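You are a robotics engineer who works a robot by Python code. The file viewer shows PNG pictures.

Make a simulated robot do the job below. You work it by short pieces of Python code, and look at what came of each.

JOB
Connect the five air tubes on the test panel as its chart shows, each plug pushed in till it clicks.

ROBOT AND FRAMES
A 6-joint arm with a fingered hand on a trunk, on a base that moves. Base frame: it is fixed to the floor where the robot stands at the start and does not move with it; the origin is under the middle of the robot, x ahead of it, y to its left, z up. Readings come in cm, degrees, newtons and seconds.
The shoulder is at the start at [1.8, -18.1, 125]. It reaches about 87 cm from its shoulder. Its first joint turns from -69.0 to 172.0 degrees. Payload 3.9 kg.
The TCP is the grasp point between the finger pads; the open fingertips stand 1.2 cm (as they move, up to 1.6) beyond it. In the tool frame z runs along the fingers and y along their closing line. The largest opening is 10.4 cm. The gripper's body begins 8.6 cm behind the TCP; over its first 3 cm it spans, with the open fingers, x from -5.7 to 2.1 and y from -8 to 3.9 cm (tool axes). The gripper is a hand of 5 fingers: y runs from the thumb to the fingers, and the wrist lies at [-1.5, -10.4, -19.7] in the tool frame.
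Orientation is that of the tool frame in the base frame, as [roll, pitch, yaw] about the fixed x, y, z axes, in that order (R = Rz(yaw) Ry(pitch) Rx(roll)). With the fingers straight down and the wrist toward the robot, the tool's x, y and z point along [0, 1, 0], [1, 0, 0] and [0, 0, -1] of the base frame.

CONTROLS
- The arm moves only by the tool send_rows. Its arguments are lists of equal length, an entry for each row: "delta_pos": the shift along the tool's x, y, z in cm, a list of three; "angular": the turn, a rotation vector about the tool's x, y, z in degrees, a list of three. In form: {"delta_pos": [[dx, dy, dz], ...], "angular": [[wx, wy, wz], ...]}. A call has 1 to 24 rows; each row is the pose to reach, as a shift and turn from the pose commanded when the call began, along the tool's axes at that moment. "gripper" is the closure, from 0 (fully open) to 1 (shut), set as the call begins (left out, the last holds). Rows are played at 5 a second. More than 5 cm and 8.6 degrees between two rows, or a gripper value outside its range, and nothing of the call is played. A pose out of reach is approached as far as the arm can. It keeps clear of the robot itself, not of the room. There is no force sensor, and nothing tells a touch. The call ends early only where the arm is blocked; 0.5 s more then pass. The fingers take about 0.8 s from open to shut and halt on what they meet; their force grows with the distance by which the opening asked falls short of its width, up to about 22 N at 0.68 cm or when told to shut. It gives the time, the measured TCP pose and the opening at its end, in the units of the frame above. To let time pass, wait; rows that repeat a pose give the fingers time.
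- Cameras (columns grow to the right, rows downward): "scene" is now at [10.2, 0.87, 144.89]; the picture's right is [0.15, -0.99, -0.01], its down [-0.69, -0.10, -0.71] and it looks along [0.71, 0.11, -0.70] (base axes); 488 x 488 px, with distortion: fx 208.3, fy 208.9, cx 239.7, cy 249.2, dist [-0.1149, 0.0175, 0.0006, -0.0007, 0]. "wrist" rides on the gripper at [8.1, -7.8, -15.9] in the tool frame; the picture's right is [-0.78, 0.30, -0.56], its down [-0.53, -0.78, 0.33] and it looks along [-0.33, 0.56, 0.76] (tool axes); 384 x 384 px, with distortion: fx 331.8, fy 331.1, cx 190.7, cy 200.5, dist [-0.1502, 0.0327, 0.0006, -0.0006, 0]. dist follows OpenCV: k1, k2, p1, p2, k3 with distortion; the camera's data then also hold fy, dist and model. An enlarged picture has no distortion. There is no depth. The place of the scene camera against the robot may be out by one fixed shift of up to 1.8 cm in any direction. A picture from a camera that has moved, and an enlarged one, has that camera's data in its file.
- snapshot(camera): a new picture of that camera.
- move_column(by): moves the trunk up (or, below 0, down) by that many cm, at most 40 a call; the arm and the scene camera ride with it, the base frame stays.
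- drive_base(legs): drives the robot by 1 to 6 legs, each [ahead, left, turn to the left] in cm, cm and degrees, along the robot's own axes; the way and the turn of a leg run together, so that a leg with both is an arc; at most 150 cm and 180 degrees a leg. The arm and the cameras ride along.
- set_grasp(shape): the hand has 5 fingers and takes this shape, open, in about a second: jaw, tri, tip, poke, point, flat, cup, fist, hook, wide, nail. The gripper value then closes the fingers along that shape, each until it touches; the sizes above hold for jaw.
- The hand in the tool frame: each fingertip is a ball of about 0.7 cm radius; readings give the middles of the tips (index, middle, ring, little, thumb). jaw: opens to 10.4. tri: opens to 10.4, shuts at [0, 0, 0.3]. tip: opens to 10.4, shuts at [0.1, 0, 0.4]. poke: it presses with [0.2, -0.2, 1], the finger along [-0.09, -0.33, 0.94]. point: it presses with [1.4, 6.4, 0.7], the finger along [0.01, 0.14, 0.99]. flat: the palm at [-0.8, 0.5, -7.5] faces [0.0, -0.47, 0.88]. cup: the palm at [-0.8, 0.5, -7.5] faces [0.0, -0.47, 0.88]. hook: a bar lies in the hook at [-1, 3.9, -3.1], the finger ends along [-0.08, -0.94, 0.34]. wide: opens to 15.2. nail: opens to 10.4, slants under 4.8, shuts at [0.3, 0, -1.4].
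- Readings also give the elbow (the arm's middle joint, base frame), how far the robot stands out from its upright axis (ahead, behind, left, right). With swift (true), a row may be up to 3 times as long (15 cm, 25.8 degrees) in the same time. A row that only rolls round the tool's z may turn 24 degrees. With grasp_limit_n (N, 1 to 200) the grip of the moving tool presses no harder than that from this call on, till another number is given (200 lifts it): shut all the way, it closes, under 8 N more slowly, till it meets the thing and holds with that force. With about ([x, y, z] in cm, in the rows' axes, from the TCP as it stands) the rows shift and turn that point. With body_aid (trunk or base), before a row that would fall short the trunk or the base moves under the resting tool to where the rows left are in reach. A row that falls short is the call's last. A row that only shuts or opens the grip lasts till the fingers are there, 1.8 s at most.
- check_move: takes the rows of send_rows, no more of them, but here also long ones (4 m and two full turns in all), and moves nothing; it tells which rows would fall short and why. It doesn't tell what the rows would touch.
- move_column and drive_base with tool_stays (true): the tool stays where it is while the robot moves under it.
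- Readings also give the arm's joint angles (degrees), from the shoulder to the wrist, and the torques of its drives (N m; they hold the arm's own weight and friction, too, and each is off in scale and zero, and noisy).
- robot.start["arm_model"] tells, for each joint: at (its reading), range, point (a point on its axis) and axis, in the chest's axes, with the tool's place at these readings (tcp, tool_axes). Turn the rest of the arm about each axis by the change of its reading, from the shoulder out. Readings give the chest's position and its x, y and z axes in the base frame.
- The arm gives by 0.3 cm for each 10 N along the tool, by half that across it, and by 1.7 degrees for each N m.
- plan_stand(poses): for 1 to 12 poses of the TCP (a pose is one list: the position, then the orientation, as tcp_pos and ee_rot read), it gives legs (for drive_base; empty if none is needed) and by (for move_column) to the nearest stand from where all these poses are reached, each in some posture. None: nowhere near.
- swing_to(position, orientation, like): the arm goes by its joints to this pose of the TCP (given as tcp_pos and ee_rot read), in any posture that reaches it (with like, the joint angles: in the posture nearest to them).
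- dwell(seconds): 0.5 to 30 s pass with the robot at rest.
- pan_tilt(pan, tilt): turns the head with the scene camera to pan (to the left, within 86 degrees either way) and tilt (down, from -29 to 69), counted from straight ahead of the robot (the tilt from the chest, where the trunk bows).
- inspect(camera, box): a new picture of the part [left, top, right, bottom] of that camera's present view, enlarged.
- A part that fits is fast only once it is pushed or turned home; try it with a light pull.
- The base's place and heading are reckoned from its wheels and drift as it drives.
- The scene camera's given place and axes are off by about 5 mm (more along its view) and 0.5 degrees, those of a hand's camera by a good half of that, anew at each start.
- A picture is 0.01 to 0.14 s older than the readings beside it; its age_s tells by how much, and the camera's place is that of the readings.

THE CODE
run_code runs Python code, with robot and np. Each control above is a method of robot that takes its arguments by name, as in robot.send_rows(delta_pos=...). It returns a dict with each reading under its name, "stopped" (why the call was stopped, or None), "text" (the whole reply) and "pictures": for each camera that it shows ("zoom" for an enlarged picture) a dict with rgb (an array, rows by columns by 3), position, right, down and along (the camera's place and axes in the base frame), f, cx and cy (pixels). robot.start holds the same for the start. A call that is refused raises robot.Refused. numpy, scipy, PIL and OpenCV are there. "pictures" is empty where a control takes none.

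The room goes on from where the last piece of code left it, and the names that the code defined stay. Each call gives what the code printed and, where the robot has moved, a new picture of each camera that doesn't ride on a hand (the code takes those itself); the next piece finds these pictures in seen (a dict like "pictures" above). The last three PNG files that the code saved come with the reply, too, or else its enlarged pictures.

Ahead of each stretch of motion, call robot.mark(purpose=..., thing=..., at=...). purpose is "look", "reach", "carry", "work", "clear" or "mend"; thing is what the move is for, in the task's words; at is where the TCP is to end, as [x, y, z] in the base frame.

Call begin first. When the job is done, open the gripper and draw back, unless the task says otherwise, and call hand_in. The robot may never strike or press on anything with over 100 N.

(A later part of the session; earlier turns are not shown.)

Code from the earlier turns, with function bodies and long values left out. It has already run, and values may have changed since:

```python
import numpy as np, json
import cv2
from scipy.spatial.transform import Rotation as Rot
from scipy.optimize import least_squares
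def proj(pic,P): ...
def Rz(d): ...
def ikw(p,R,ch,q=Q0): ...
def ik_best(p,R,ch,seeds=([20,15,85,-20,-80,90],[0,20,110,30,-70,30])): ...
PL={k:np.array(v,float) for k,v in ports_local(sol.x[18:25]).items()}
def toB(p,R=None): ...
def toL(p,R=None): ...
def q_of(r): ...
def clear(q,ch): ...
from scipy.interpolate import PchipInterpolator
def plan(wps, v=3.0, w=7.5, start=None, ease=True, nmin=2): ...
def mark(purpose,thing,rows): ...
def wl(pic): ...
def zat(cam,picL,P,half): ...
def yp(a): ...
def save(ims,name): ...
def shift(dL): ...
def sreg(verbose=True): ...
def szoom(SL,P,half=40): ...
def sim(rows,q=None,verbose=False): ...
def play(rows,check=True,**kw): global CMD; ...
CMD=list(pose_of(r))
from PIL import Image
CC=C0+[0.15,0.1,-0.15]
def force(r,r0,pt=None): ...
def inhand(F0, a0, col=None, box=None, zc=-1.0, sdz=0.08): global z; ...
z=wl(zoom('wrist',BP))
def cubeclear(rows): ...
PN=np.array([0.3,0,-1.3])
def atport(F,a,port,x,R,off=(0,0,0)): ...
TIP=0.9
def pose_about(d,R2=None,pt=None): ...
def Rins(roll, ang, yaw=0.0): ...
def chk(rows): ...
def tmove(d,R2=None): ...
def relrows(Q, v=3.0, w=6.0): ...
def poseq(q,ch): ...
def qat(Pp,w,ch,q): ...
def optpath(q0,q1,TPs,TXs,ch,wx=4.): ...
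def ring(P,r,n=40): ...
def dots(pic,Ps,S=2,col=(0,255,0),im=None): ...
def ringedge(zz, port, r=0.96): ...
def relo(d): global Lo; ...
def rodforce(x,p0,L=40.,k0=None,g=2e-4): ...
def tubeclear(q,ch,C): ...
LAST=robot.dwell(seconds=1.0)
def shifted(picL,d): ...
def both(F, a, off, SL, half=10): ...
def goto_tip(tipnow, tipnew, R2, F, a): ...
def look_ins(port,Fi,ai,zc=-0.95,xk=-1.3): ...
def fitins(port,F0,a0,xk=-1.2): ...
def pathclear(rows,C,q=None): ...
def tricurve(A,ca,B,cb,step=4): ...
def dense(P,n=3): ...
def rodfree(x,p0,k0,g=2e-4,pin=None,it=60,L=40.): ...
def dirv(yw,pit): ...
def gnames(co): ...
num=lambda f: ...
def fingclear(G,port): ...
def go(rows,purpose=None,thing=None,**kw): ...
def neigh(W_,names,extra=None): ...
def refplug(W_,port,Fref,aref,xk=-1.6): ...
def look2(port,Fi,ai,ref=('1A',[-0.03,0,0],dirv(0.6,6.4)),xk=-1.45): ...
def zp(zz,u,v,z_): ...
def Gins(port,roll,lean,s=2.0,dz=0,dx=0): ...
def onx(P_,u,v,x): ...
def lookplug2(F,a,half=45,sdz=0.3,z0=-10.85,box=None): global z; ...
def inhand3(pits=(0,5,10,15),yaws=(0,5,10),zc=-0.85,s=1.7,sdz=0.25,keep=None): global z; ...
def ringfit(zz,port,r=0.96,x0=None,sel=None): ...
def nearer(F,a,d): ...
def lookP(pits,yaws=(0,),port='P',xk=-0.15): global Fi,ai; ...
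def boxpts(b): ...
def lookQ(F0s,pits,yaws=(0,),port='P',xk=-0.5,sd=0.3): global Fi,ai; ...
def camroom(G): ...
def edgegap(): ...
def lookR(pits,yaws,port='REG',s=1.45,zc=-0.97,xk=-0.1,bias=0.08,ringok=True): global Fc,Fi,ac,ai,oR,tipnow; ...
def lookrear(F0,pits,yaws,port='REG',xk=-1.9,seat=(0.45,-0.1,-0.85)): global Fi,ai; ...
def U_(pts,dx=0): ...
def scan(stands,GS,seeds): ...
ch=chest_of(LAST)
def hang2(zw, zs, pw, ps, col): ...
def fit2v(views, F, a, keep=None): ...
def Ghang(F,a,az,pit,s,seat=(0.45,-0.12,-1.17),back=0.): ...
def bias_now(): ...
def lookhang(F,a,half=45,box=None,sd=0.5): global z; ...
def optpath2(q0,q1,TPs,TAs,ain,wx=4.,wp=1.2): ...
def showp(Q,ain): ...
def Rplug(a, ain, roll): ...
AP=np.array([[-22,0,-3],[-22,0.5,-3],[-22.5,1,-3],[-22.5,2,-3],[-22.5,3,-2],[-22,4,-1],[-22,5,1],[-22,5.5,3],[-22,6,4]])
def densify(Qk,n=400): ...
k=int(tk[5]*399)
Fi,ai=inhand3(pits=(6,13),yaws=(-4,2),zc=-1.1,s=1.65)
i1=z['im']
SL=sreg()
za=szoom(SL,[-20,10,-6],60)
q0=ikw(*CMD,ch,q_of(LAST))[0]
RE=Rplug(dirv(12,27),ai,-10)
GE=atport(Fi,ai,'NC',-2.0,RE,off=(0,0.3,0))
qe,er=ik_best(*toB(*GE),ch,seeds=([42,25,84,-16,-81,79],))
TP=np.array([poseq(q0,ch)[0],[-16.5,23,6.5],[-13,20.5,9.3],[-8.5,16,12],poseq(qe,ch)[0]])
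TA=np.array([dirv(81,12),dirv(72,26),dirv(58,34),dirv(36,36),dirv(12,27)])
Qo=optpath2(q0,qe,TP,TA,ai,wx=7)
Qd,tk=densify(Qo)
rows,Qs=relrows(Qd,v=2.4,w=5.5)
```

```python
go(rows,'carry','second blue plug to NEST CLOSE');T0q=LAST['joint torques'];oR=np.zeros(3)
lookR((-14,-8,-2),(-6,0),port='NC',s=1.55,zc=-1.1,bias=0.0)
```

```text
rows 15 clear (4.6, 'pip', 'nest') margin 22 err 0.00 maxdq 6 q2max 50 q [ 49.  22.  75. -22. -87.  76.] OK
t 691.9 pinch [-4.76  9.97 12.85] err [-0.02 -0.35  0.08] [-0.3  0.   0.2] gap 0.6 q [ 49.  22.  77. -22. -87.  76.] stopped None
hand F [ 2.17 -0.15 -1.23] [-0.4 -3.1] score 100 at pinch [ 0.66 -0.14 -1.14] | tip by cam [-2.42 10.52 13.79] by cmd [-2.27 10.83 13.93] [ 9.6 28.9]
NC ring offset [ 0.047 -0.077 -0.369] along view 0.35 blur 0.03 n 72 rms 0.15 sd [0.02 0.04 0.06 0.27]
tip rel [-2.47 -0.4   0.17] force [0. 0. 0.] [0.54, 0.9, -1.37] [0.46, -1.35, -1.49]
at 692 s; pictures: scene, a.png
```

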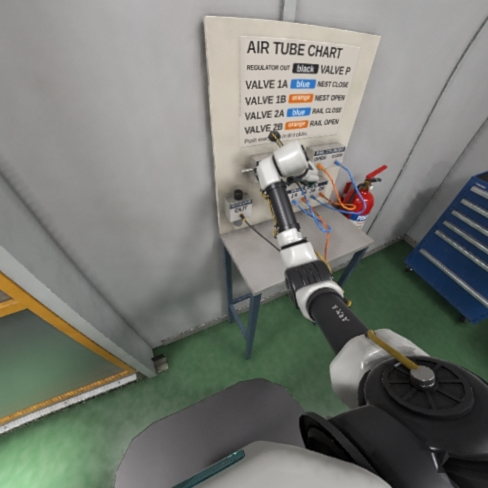

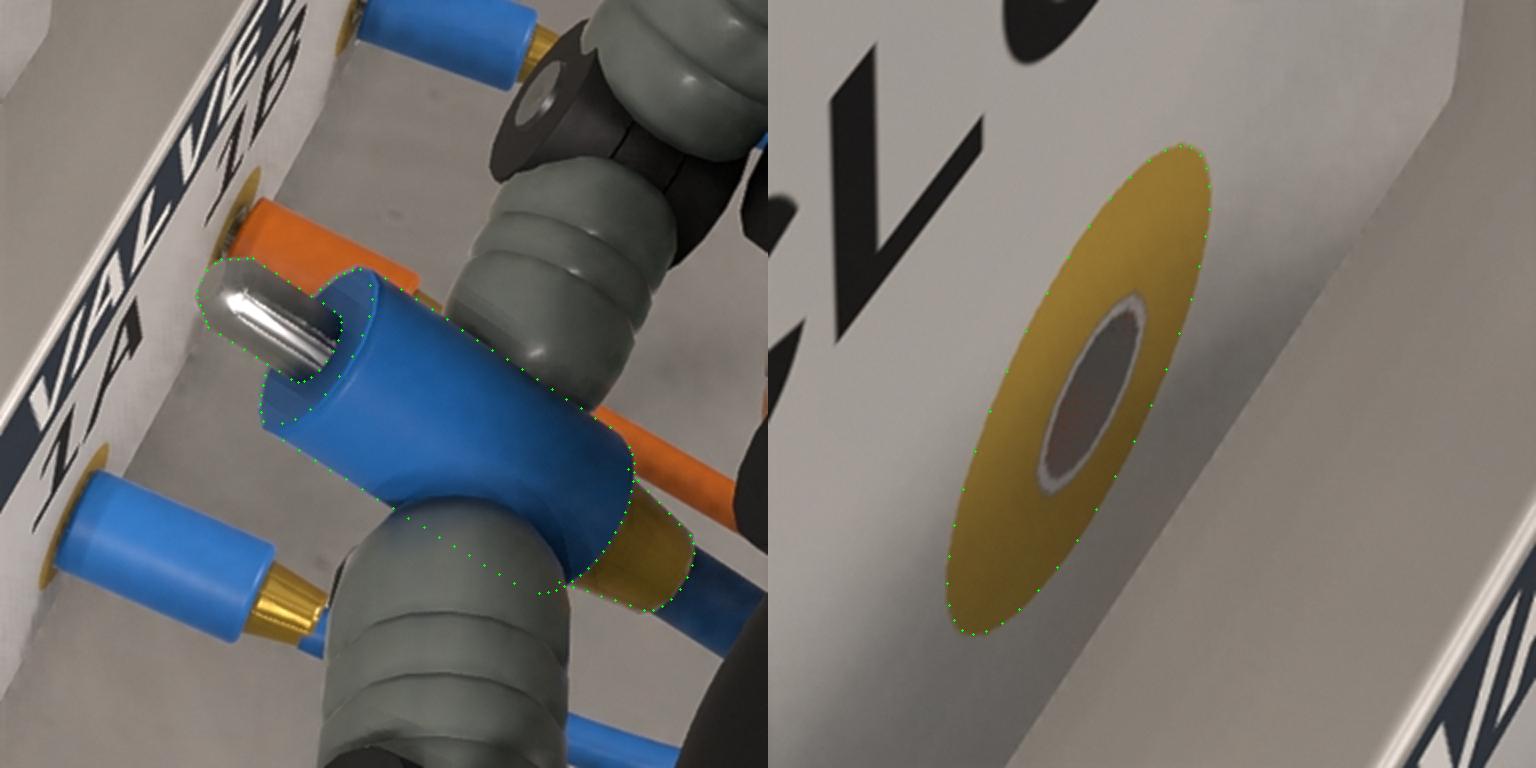

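```python
pic=robot.snapshot(camera='wrist')['pictures']['wrist'];W=wl(pic);A=[];b=[]
for k in ('NC','NO','RO','1A'):
    u=proj(W,PL[k])[0];print(k,u.round(0))
for k in ('NC','NO'):
    u=proj(W,PL[k])[0]
    if 15<u[0]<370 and 15<u[1]<370:
        o=ringfit(wl(zat('wrist',W,PL[k],28)),k);v=PL[k]+o-W['position'];v/=np.linalg.norm(v);M=np.eye(3)-np.outer(v,v);A.append(M);b.append(M@o)
if len(A)>1: print('joint offset',np.linalg.lstsq(np.vstack(A),np.concatenate(b),rcond=None)[0].round(3))
save([cv2.resize(pic['rgb'],None,fx=2,fy=2,interpolation=cv2.INTER_CUBIC),cv2.resize(wl(zat('wrist',W,PL['1B']+[-1,0,0],20))['rgb'],None,fx=2,fy=2,interpolation=cv2.INTER_CUBIC)],'a.png')
```

```text
NC [112. 222.]
NO [ -2. 392.]
RO [202.  95.]
1A [141. 264.]
NC ring offset [ 0.045 -0.073 -0.363] along view 0.34 blur -0.03 n 72 rms 0.14 sd [0.02 0.04 0.06 0.27]
at 692 s; pictures: a.png
```

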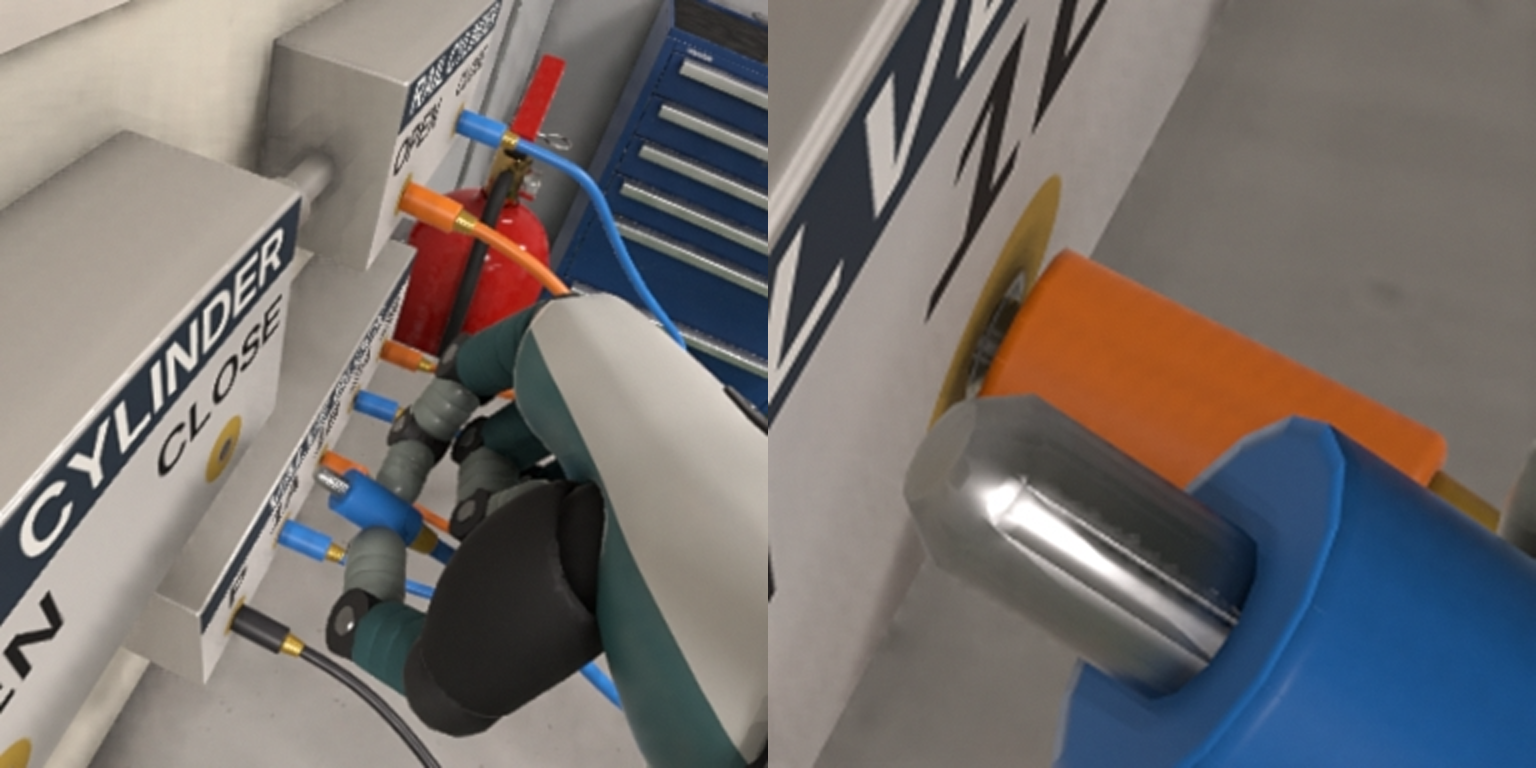

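```python
ims=[]
for k in ('P','1A','1B','2A','2B','RO','RC'):
    q=wl(zat('wrist',W,PL[k]+[-0.6,0,0],14));ims.append(cv2.resize(q['rgb'],(480,480),interpolation=cv2.INTER_CUBIC));v=PL[k]-W['position'];print(k,'view angle %.1f dist %.1f'%(np.degrees(np.arcsin(v[0]/np.linalg.norm(v))),np.linalg.norm(v)))
ims.append(0*ims[0]);Image.fromarray(np.vstack([np.hstack(ims[:4]),np.hstack(ims[4:])])).save('a.png')
```

```text
P view angle 9.0 dist 30.4
1A view angle 8.5 dist 32.4
1B view angle 7.8 dist 35.0
2A view angle 7.2 dist 38.0
2B view angle 6.6 dist 41.3
RO view angle 9.6 dist 28.5
RC view angle 7.5 dist 36.5
at 692 s; pictures: a.png
```

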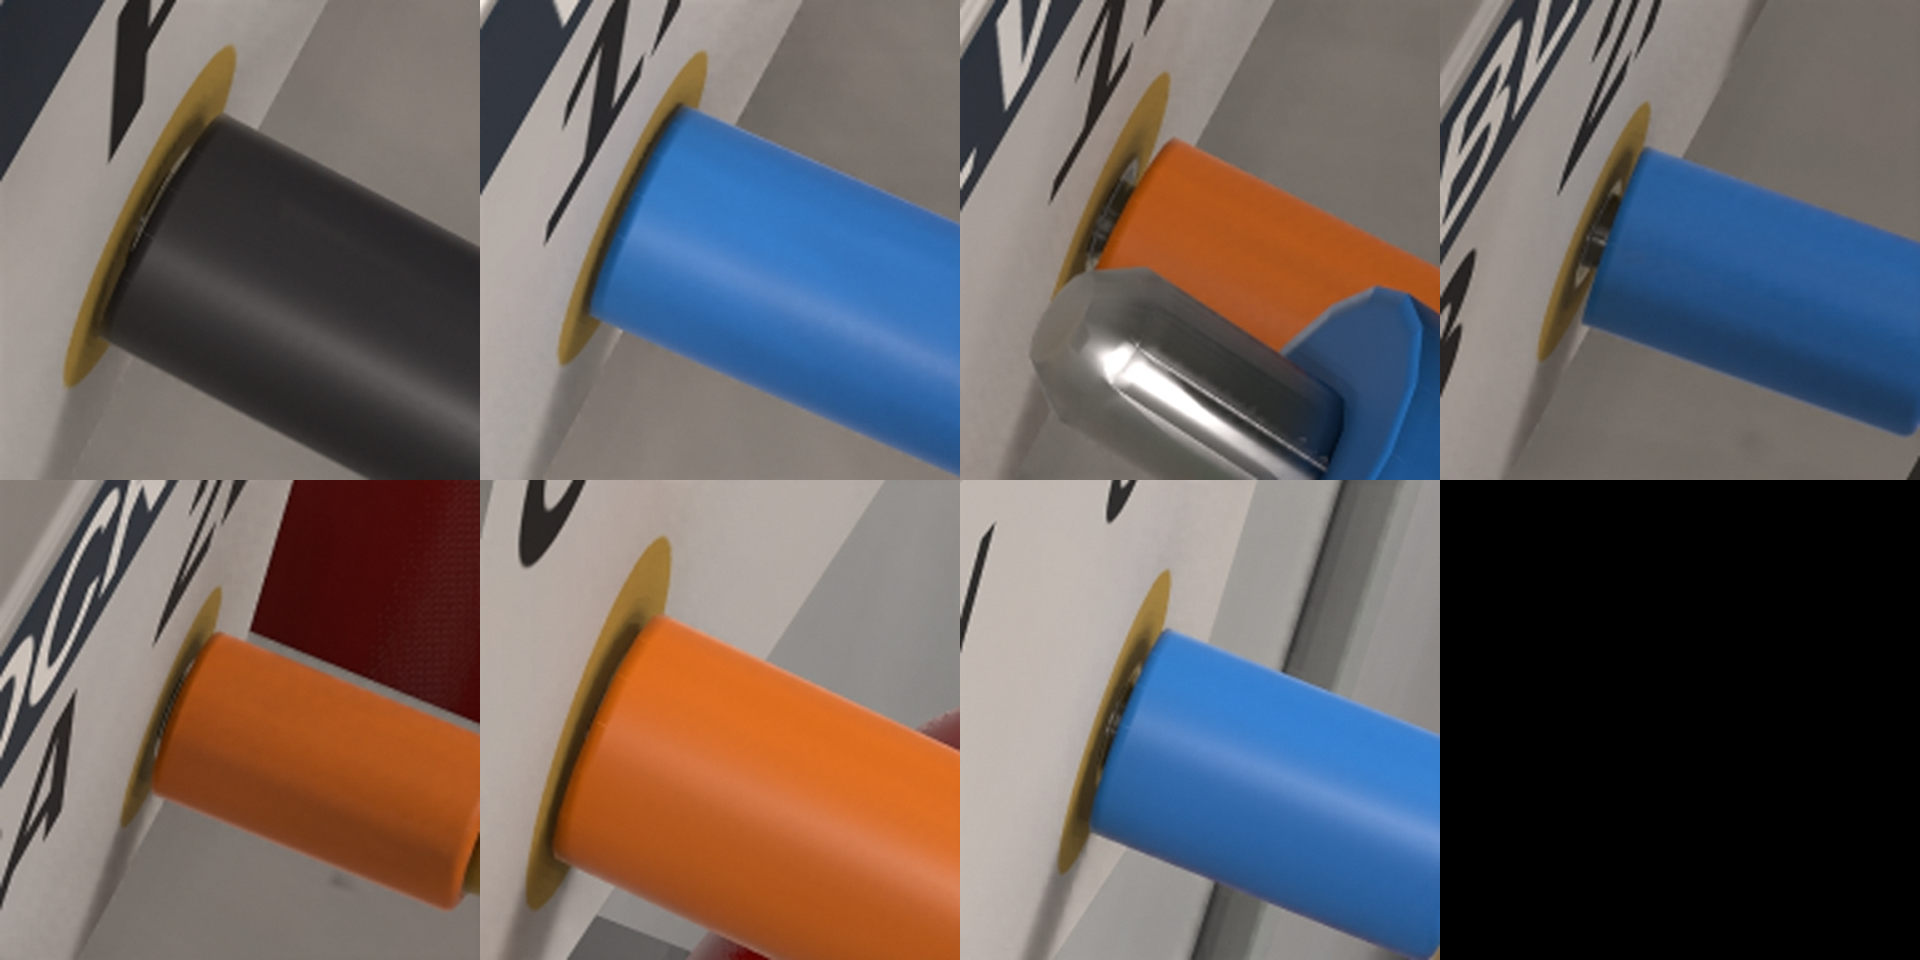

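```python
pt,Rt=inhand.pose;v=PL['NC']-W['position'];v/=np.linalg.norm(v);tipnow=pt+Rt@(Fi+TIP*ai)-(oR-0.17*v);print(tipnow-PL['NC'])
R2=Rz(-4)@toL(*CMD)[1];G=goto_tip(tipnow,PL['NC']+[-0.4,0.02,0.06],R2,Fi,ai)
rows=plan([G],v=0.8,w=3);mark('carry','second blue plug to NEST CLOSE',rows);play(rows,check=False);T0q=LAST['joint torques']
lookR((-5,),(-1,),port='NC',s=1.55,zc=-1.1,bias=0.0)
```

```text
[-2.419 -0.487  0.037]
t 693.1 pinch [-2.74 10.88 12.65] err [ 0.   -0.11 -0.14] [0.1 0.1 0.3] gap 0.6 q [ 53.  18.  68. -28. -86.  79.] stopped None
hand F [ 2.2  -0.19 -1.27] [-0.8 -3.1] score 98 at pinch [ 0.66 -0.17 -1.19] | tip by cam [-0.26 11.15 13.99] by cmd [-0.25 11.38 14.  ] [ 5.9 28.7]
NC ring offset [ 0.222 -0.395 -0.674] along view 0.80 blur 0.36 n 54 rms 0.17 sd [0.03 0.16 0.24 0.35]
tip rel [-0.49  0.55  0.68] force [0. 0. 0.] [0.54, 0.9, -1.37] [0.46, -1.35, -1.49]
at 693 s; pictures: scene, a.png
```

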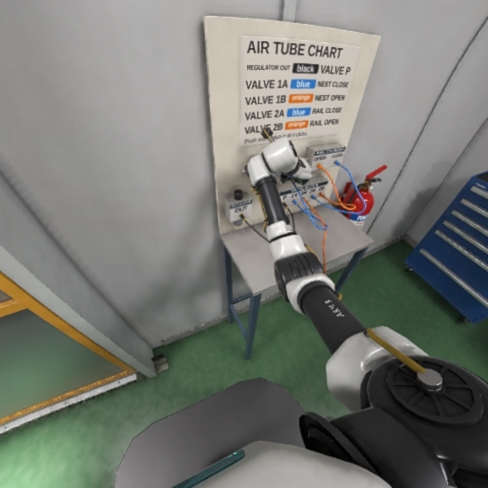

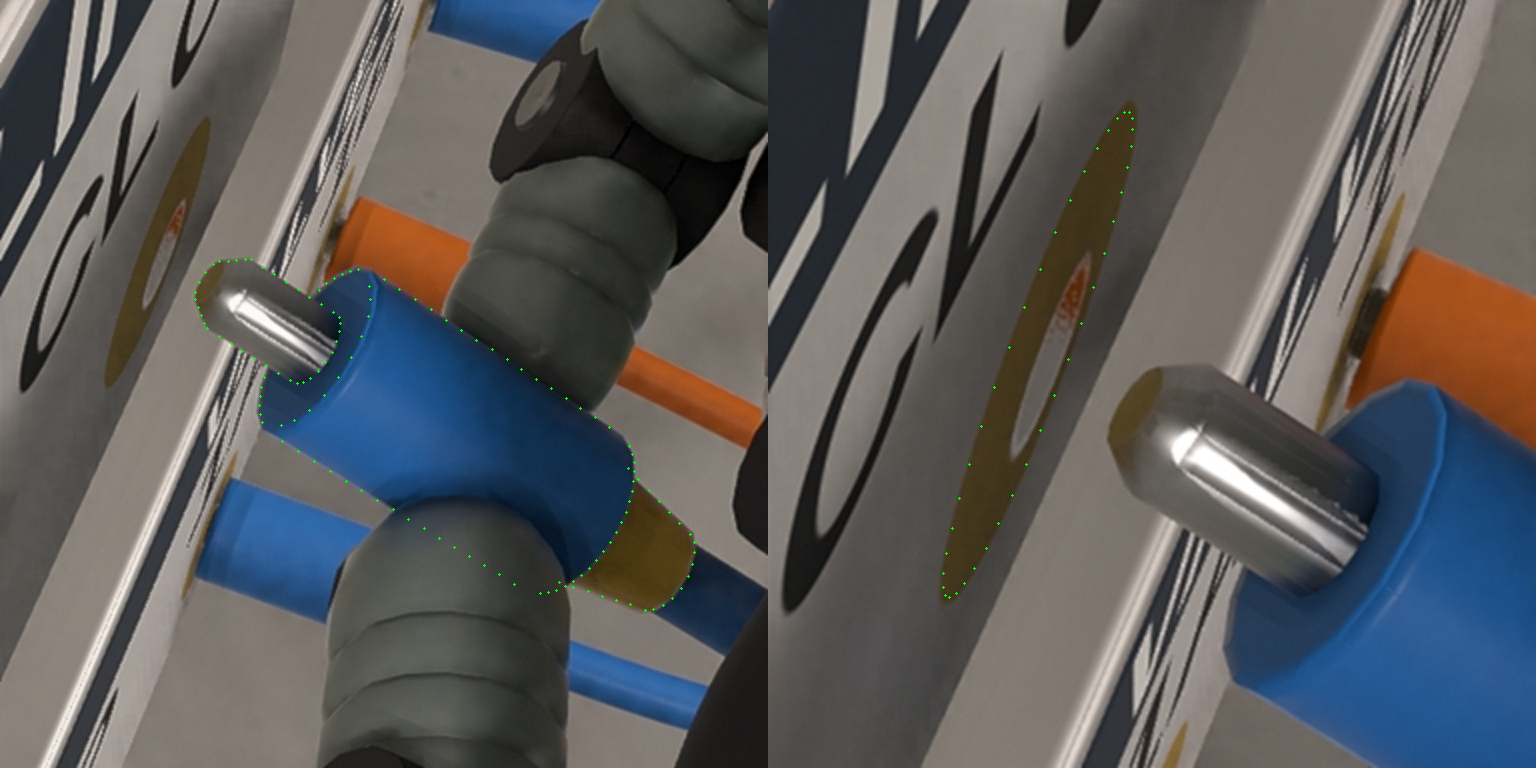

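```python
rows=[shift([0.2,-0.04,-0.04]),shift([0.42,-0.05,-0.05]),shift([0.6,-0.05,-0.05]),shift([0.6,-0.05,-0.05])];mark('work','second blue plug into NEST CLOSE',rows);play(rows,check=False)
oR=np.array([0.12,0.0,-0.17]);lookR((-5,),(-1,),port='NC',s=1.55,zc=-1.1,bias=0.0,xk=-0.2,ringok=False)
```

```text
t 694.3 pinch [-2.27 10.74 12.64] err [-0.12 -0.2  -0.1 ] [0.1 0.1 0.3] gap 0.6 q [ 54.  18.  66. -29. -85.  80.] stopped None
hand F [ 2.16 -0.18 -1.3 ] [-0.4 -4.2] score 80 at pinch [ 0.64 -0.17 -1.19] | tip by cam [ 0.17 11.05 13.99] by cmd [ 0.29 11.33 13.98] [ 5.8 29.8]
tip rel [0.05 0.05 0.17] force [2.1 0.2 1.4] [0.54, 0.9, -1.37] [0.42, -1.34, -1.54]
at 694 s; pictures: scene, a.png
```

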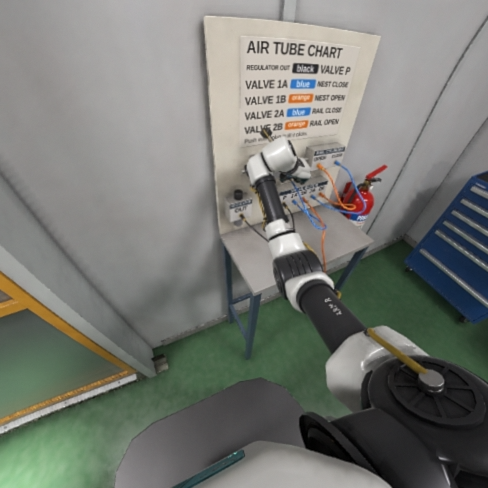

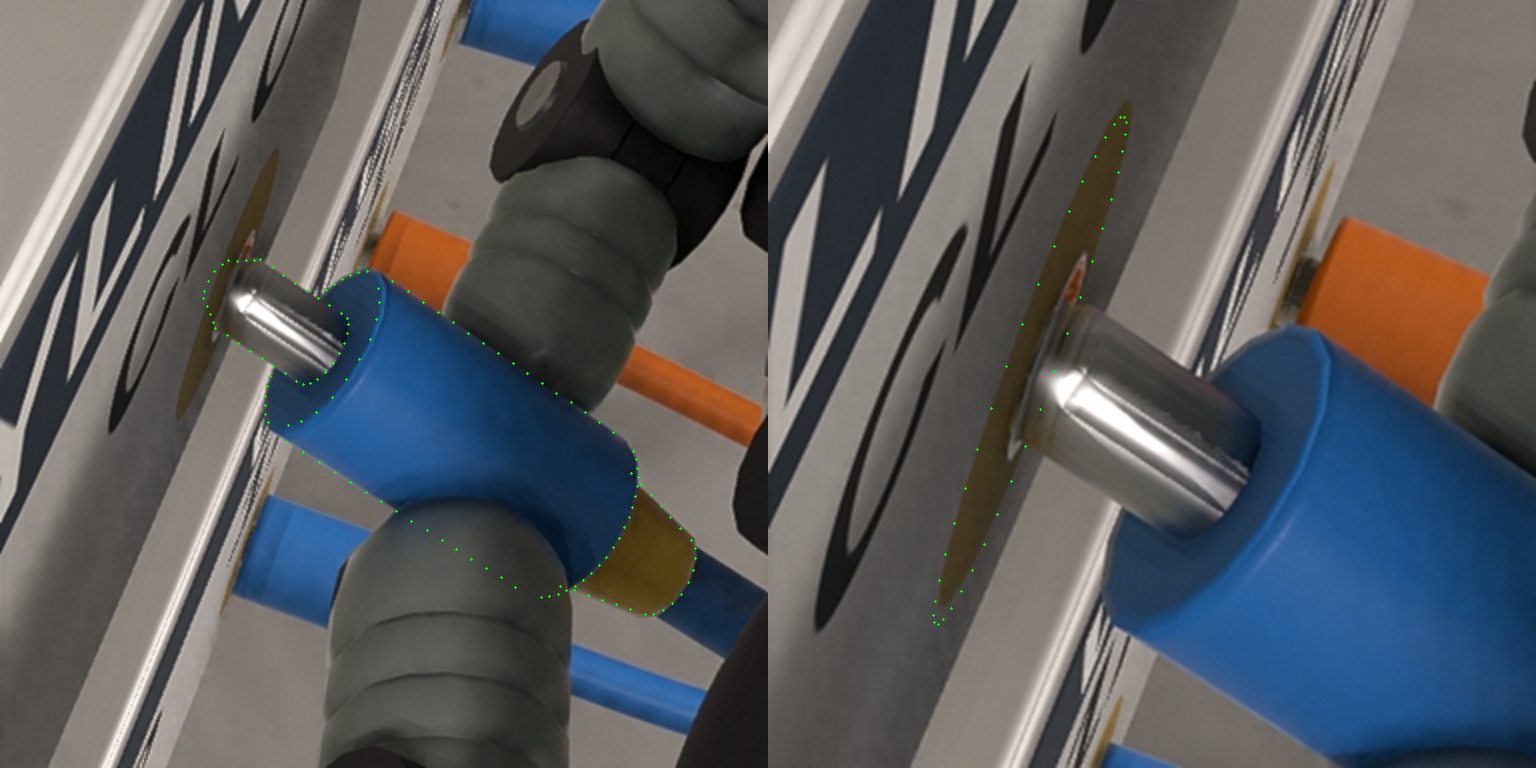

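```python
def level(a0,Rf,seat,lever,adv=0.17,over=1.06,ts=(0.1,0.25,0.42,0.6,0.77,0.91,1,1)):
    Rn=toL(*CMD)[1];rv=Rot.from_matrix(Rf@Rn.T).as_rotvec();rows=[]
    for t in ts:
        at_=a0*(1-t)+np.array([1,0,0])*t;at_/=np.linalg.norm(at_);d=lever*(a0-at_)*[1,over,over]+t*np.array([adv,0,0])
        rows.append(toB(*pose_about(d,Rot.from_rotvec(rv*t).as_matrix()@Rn,seat)))
    return rows
SEAT=np.array([0.64,-0.17,-1.19]);rows=level(dirv(5.8,29.8),Rins(-10,18),SEAT,2.42);print(cubeclear(rows));go(rows,grasp_limit_n=13)
lookrear(1.45,(12,17),(-2,2),port='NC',xk=-0.75,seat=(0.6,-0.15,-1.05))
```

```text
(2.6772209557563214, 'panel')
rows 8 clear (2.0, 'cam', 'panel') margin 26 err 0.01 maxdq 1 q2max 18 q [ 61.  16.  57. -33. -89.  75.] OK
t 696.1 pinch [-2.45 10.96 13.67] err [-0.15 -0.21 -0.41] [0.3 0.3 0.1] gap 0.58 q [ 61.  16.  58. -33. -89.  75.] stopped None
   [ 2.05 -0.08 -0.74] [ 0.1 10.6] 50.8
   [ 2.05 -0.08 -0.74] [ 0.1 10.6] 50.8
   [ 2.05 -0.08 -0.74] [ 0.1 10.6] 50.8
seat [ 0.45 -0.08 -1.04] | local F [-0.58  0.01 -0.18] tip [ 0.31  0.03 -0.07] [1.1 6.8] force [1.3 2.9 3.9] [0.48, 0.9, -1.33] [0.52, -1.24, -1.46]
at 696 s; pictures: scene, a.png
```

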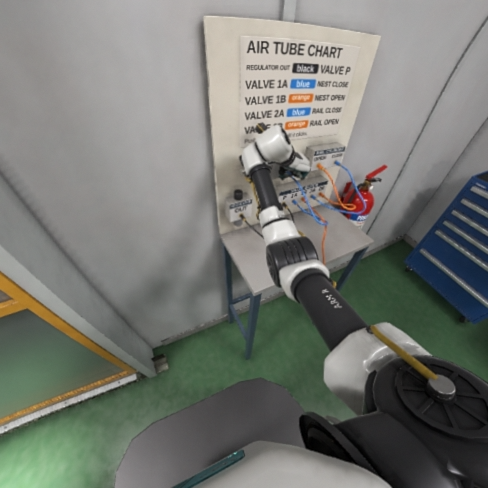

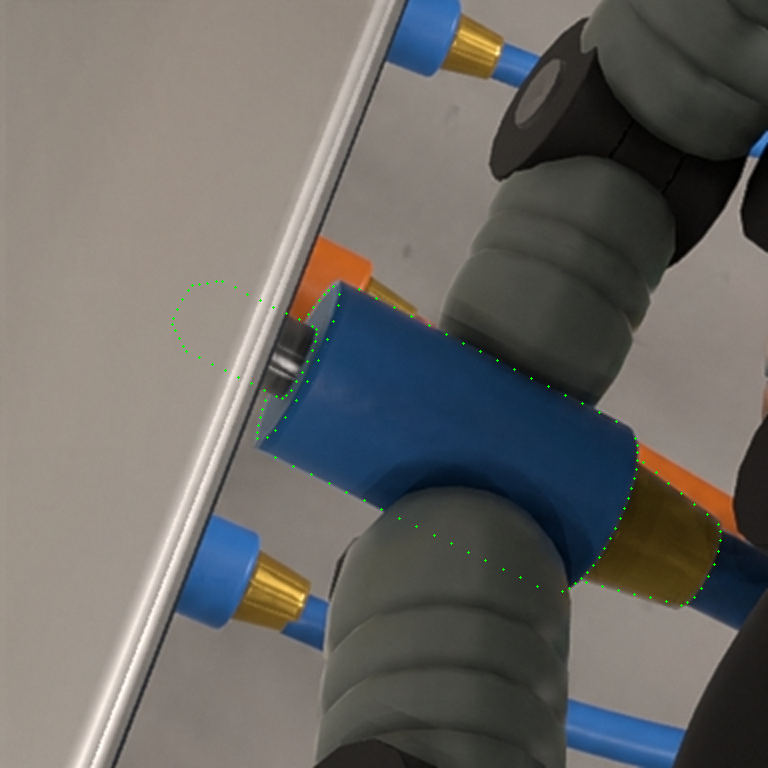

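```python
SEAT=np.array([0.58,-0.1,-1.03])
rows=[toB(*pose_about(d,Rins(-10,l),SEAT)) for d,l in (([0.02,0.02,0.1],19),([0.05,0.04,0.21],20.5),([0.1,0.05,0.32],22),([0.1,0.05,0.32],22))];play(rows,check=False,grasp_limit_n=18)
def gapview(port,half=14,size=600):
    W=wl(robot.snapshot(camera='wrist')['pictures']['wrist']);q=wl(zat('wrist',W,PL[port]+[-0.5,0,0],half));print('camera x %.2f'%W['position'][0]);return cv2.resize(q['rgb'],(size,size),interpolation=cv2.INTER_CUBIC)
lookrear(1.45,(16,21),(-1,),port='NC',xk=-0.2,seat=(0.55,-0.1,-1.0));g0=gapview('NC',20,768);save([lookrear.im,g0],'a.png')
```

```text
t 697.5 pinch [-2.34 10.96 13.82] err [-0.13 -0.26 -0.55] [0.1 0.3 0.1] gap 0.47 q [ 58.  16.  62. -32. -88.  76.] stopped None
   [ 1.8  -0.02 -0.37] [ 0.5 21.3] 78.9
   [ 1.8  -0.02 -0.37] [ 0.5 21.2] 77.8
   [ 1.85 -0.06 -0.46] [-0.4 19.5] 75.8
seat [ 0.45 -0.03 -0.9 ] | local F [-0.75 -0.12 -0.18] tip [ 0.15 -0.13 -0.18] [-0.6  0.4] force [2.5 1.2 4.4] [0.29, 0.96, -1.32] [0.27, -1.25, -1.47]
camera x -0.24
at 698 s; pictures: scene, a.png
```

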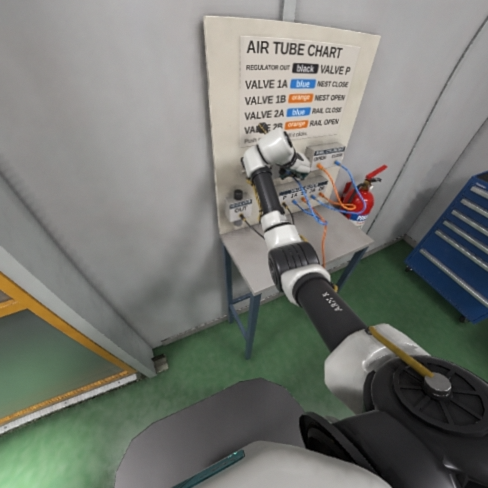

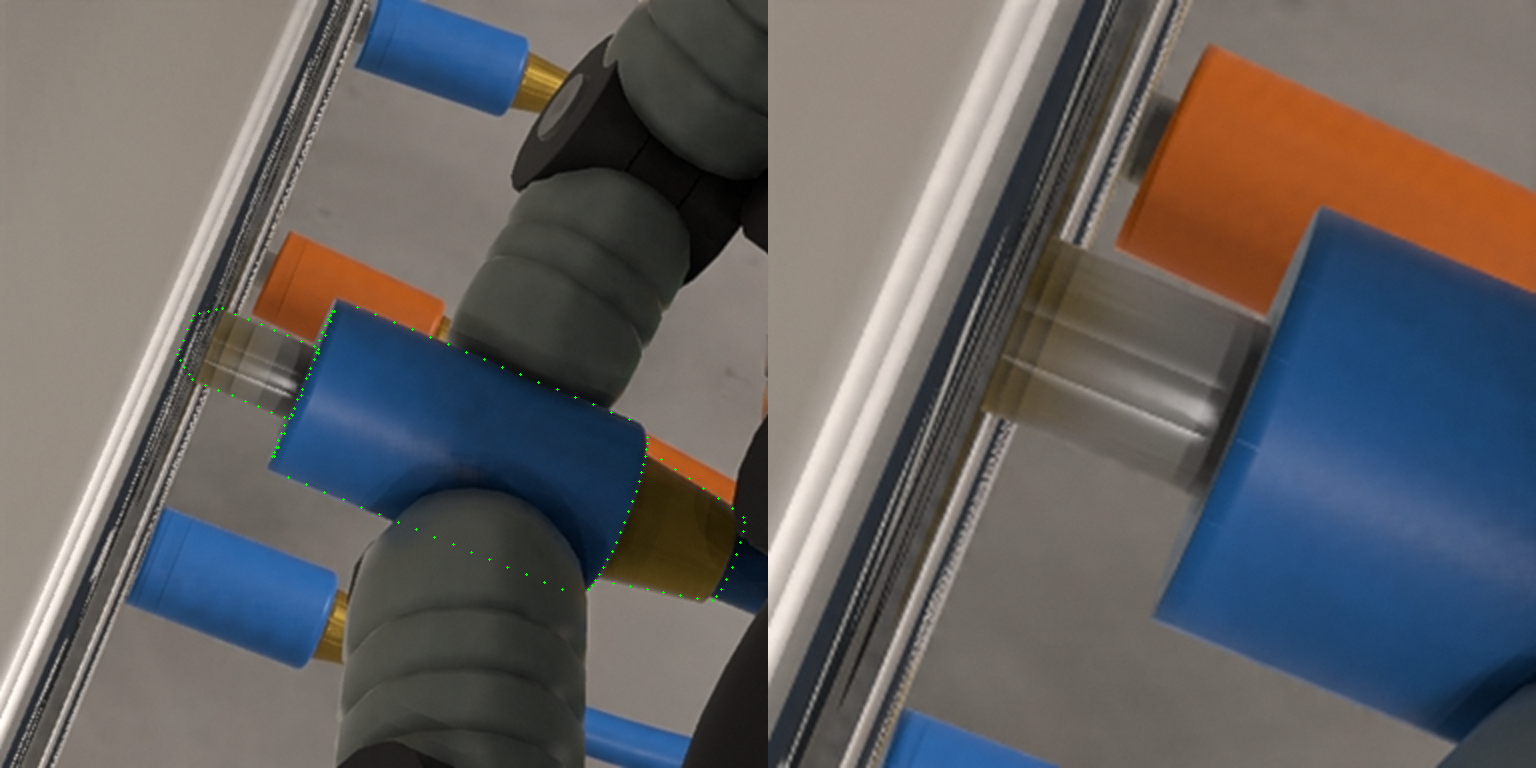

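```python
T0q=LAST['joint torques'];ims=[]
for i in range(3):
    play([shift([0.15,0,0]),shift([0.3,0,0])],check=False);print('   force',force(LAST,T0q)[0],LAST['fingertips'][0],LAST['fingertips'][4]);ims.append(gapview('NC',20,640))
save(ims,'b.png');lookrear(1.3,(16,21),(-3,1),port='NC',xk=-0.6,seat=(0.5,-0.1,-0.95))
```

```text
t 698.3 pinch [-2.06 11.08 14.18] err [-0.15 -0.14 -0.19] [ 0.1  0.4 -0.2] gap 0.47 q [ 59.  16.  61. -32. -87.  77.] stopped None
   force [ 3.6  0.8 -0.9] [0.41, 0.88, -1.27] [0.27, -1.25, -1.47]
camera x -0.03
t 699.1 pinch [-2.17 10.89 14.33] err [-0.56 -0.34 -0.04] [ 0.   0.4 -0.4] gap 0.48 q [ 60.  16.  60. -32. -87.  77.] stopped None
   force [ 5.4  3.4 -0.2] [0.41, 0.88, -1.27] [0.18, -1.13, -1.54]
camera x 0.24
t 699.9 pinch [-1.87 10.81 14.3 ] err [-0.55 -0.41 -0.06] [-0.1  0.3 -0.2] gap 0.48 q [ 60.  16.  59. -33. -87.  77.] stopped None
   force [8.7 2.8 0.4] [0.41, 0.88, -1.27] [0.18, -1.13, -1.54]
camera x 0.19
   [ 1.61 -0.17 -0.41] [-5.3 21.9] 42.7
   [ 1.61 -0.17 -0.41] [-5.3 21.9] 42.7
   [ 1.61 -0.18 -0.41] [-5.3 21.9] 41.8
seat [ 0.45 -0.07 -0.88] | local F [-0.5  -0.11 -0.07] tip [ 0.4  -0.04 -0.09] [ 4.4 -1.1] force [8.7 2.8 0.4] [0.41, 0.88, -1.27] [0.18, -1.13, -1.54]
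at 700 s; pictures: scene, b.png, a.png
```

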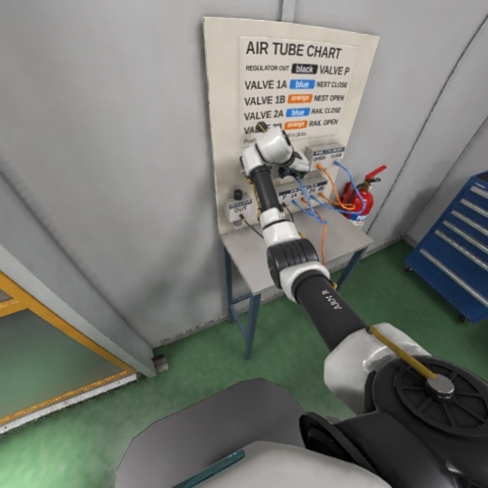

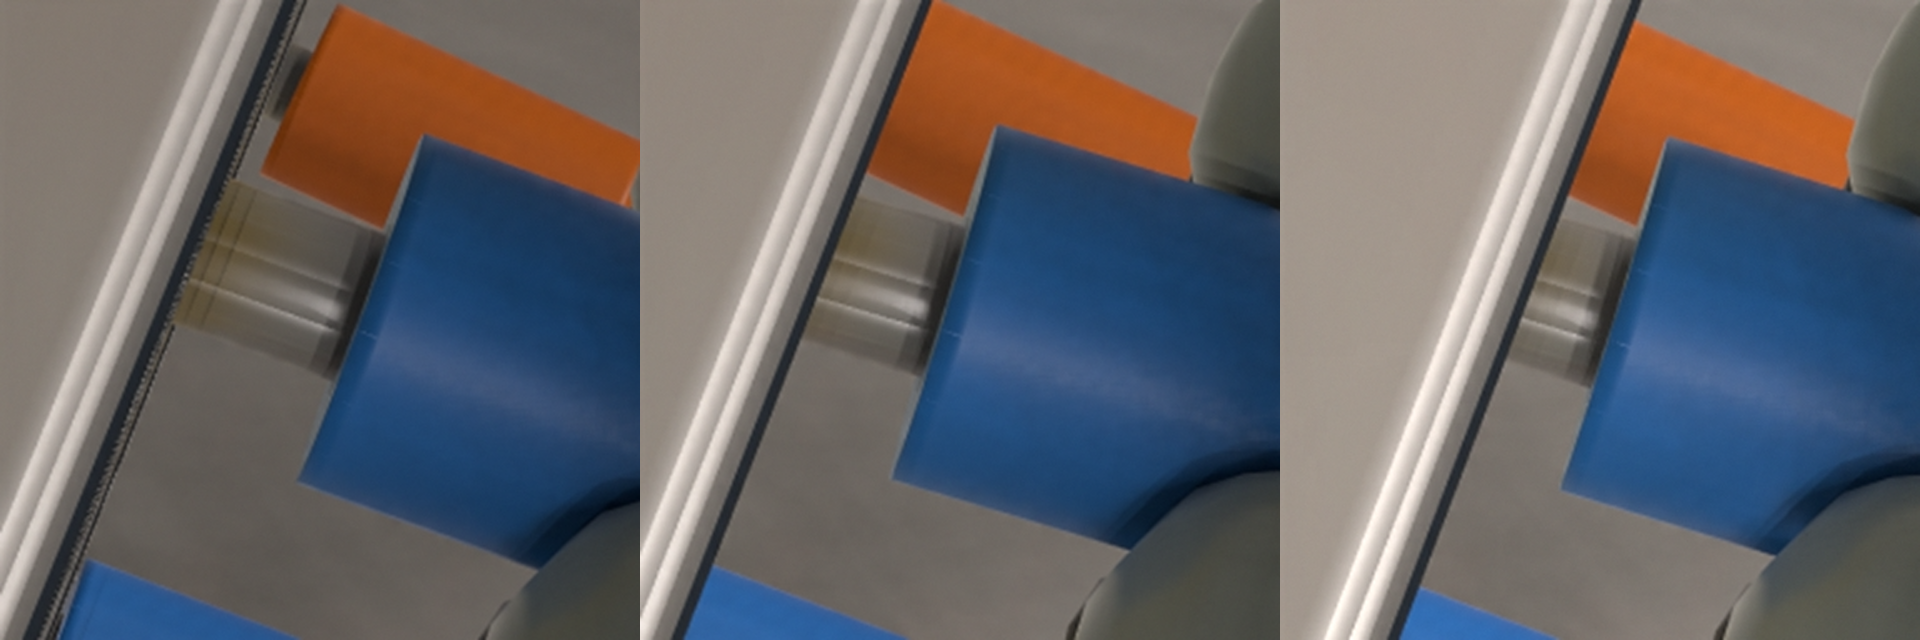

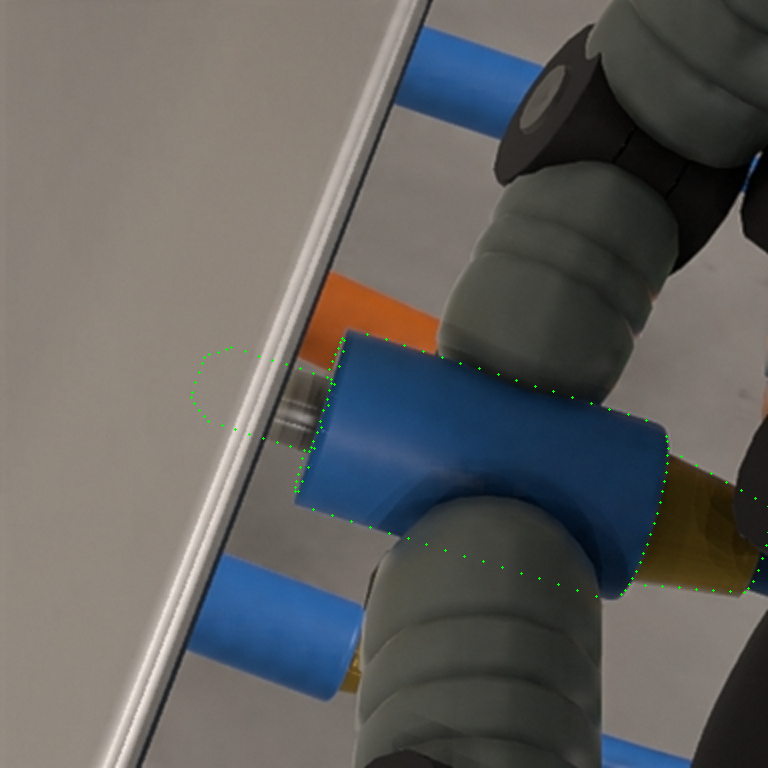

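```python
rows=[shift([-0.35,0,0]),shift([-0.5,0,0]),shift([-0.95,0,-0.2]),shift([-1.35,0.0,-0.5])];rows+=rows[-1:];play(rows,check=False,gripper=0.83);T0q=LAST['joint torques']
lookQ([[2.35,-0.1,-0.5],[2.35,0.1,-0.3]],(12,18),(-4,2),port='NC',xk=-0.1);save([lookQ.im,gapview('NC',20,768)],'a.png')
```

```text
t 701.3 pinch [-2.8  11.07 13.68] err [-0.12 -0.15 -0.18] [ 0.   0.  -0.1] gap 1.85 q [ 57.  17.  64. -32. -88.  76.] stopped None
tool F [ 2.49  0.07 -0.37] [-0.9 12.9] score 85 at pinch [ 0.4   0.1  -0.85] | local F [-0.43  0.05 -0.21] [2.3 8.6] force [0. 0. 0.] [0.3, 1.56, -1.39] [0.23, -1.66, -1.53] gap 1.85
camera x -0.65
at 701 s; pictures: scene, a.png
```

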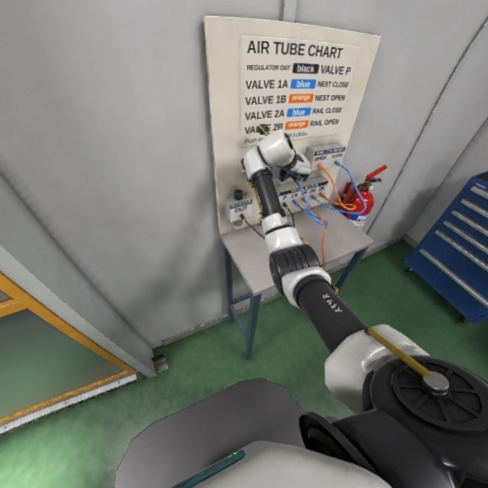

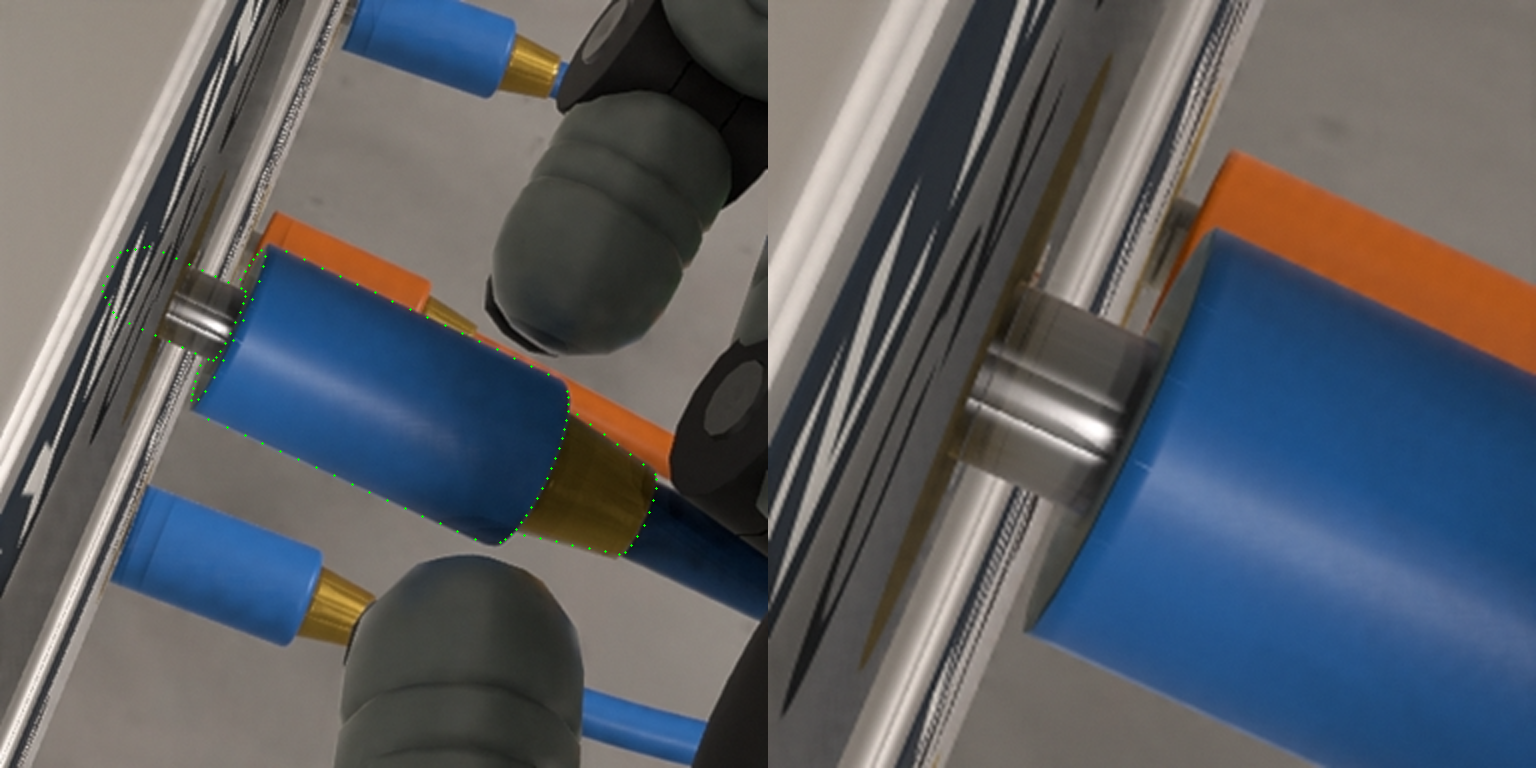

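```python
G=tmove([0.14,0.17,0.3]);play([G,G],check=False)
play([G,G,G],check=False,gripper=1.0,grasp_limit_n=18);print(LAST['fingertips'])
rows=[shift([0.03,0.06,0.15]),shift([0.06,0.12,0.3]),shift([0.08,0.16,0.42]),shift([0.08,0.16,0.42])];play(rows,check=False)
lookQ([[2.3,-0.05,-0.35]],(17,21),(-2,1),port='NC',xk=-0.1);save([lookQ.im,gapview('NC',20,768)],'a.png')
```

```text
t 702.2 pinch [-2.48 10.84 13.69] err [-0.04 -0.18  0.02] [-0.2  0.  -0.2] gap 1.82 q [ 58.  17.  63. -32. -88.  77.] stopped None
t 703.8 pinch [-2.48 10.86 13.66] err [-0.05 -0.16 -0.01] [ 0.   0.  -0.1] gap 0.7 q [ 58.  17.  63. -32. -88.  77.] stopped None
[[0.42, 1.07, -1.42], [-0.85, -0.4, -5.55], [-2.42, -0.68, -6.25], [-3.66, -0.77, -6.85], [0.17, -1.25, -1.58]]
t 704.9 pinch [-2.52 11.   14.01] err [-0.17 -0.18 -0.08] [ 0.   0.1 -0.2] gap 0.7 q [ 58.  17.  62. -32. -88.  77.] stopped None
tool F [ 2.14 -0.06 -0.34] [-2.1 21.2] score 72 at pinch [ 0.4   0.   -1.02] | local F [-0.5  -0.11 -0.19] [1.7 0.3] force [2.7 1.3 2.2] [0.33, 0.99, -1.39] [0.17, -1.25, -1.58] gap 0.7
camera x -0.41
at 705 s; pictures: scene, a.png
```

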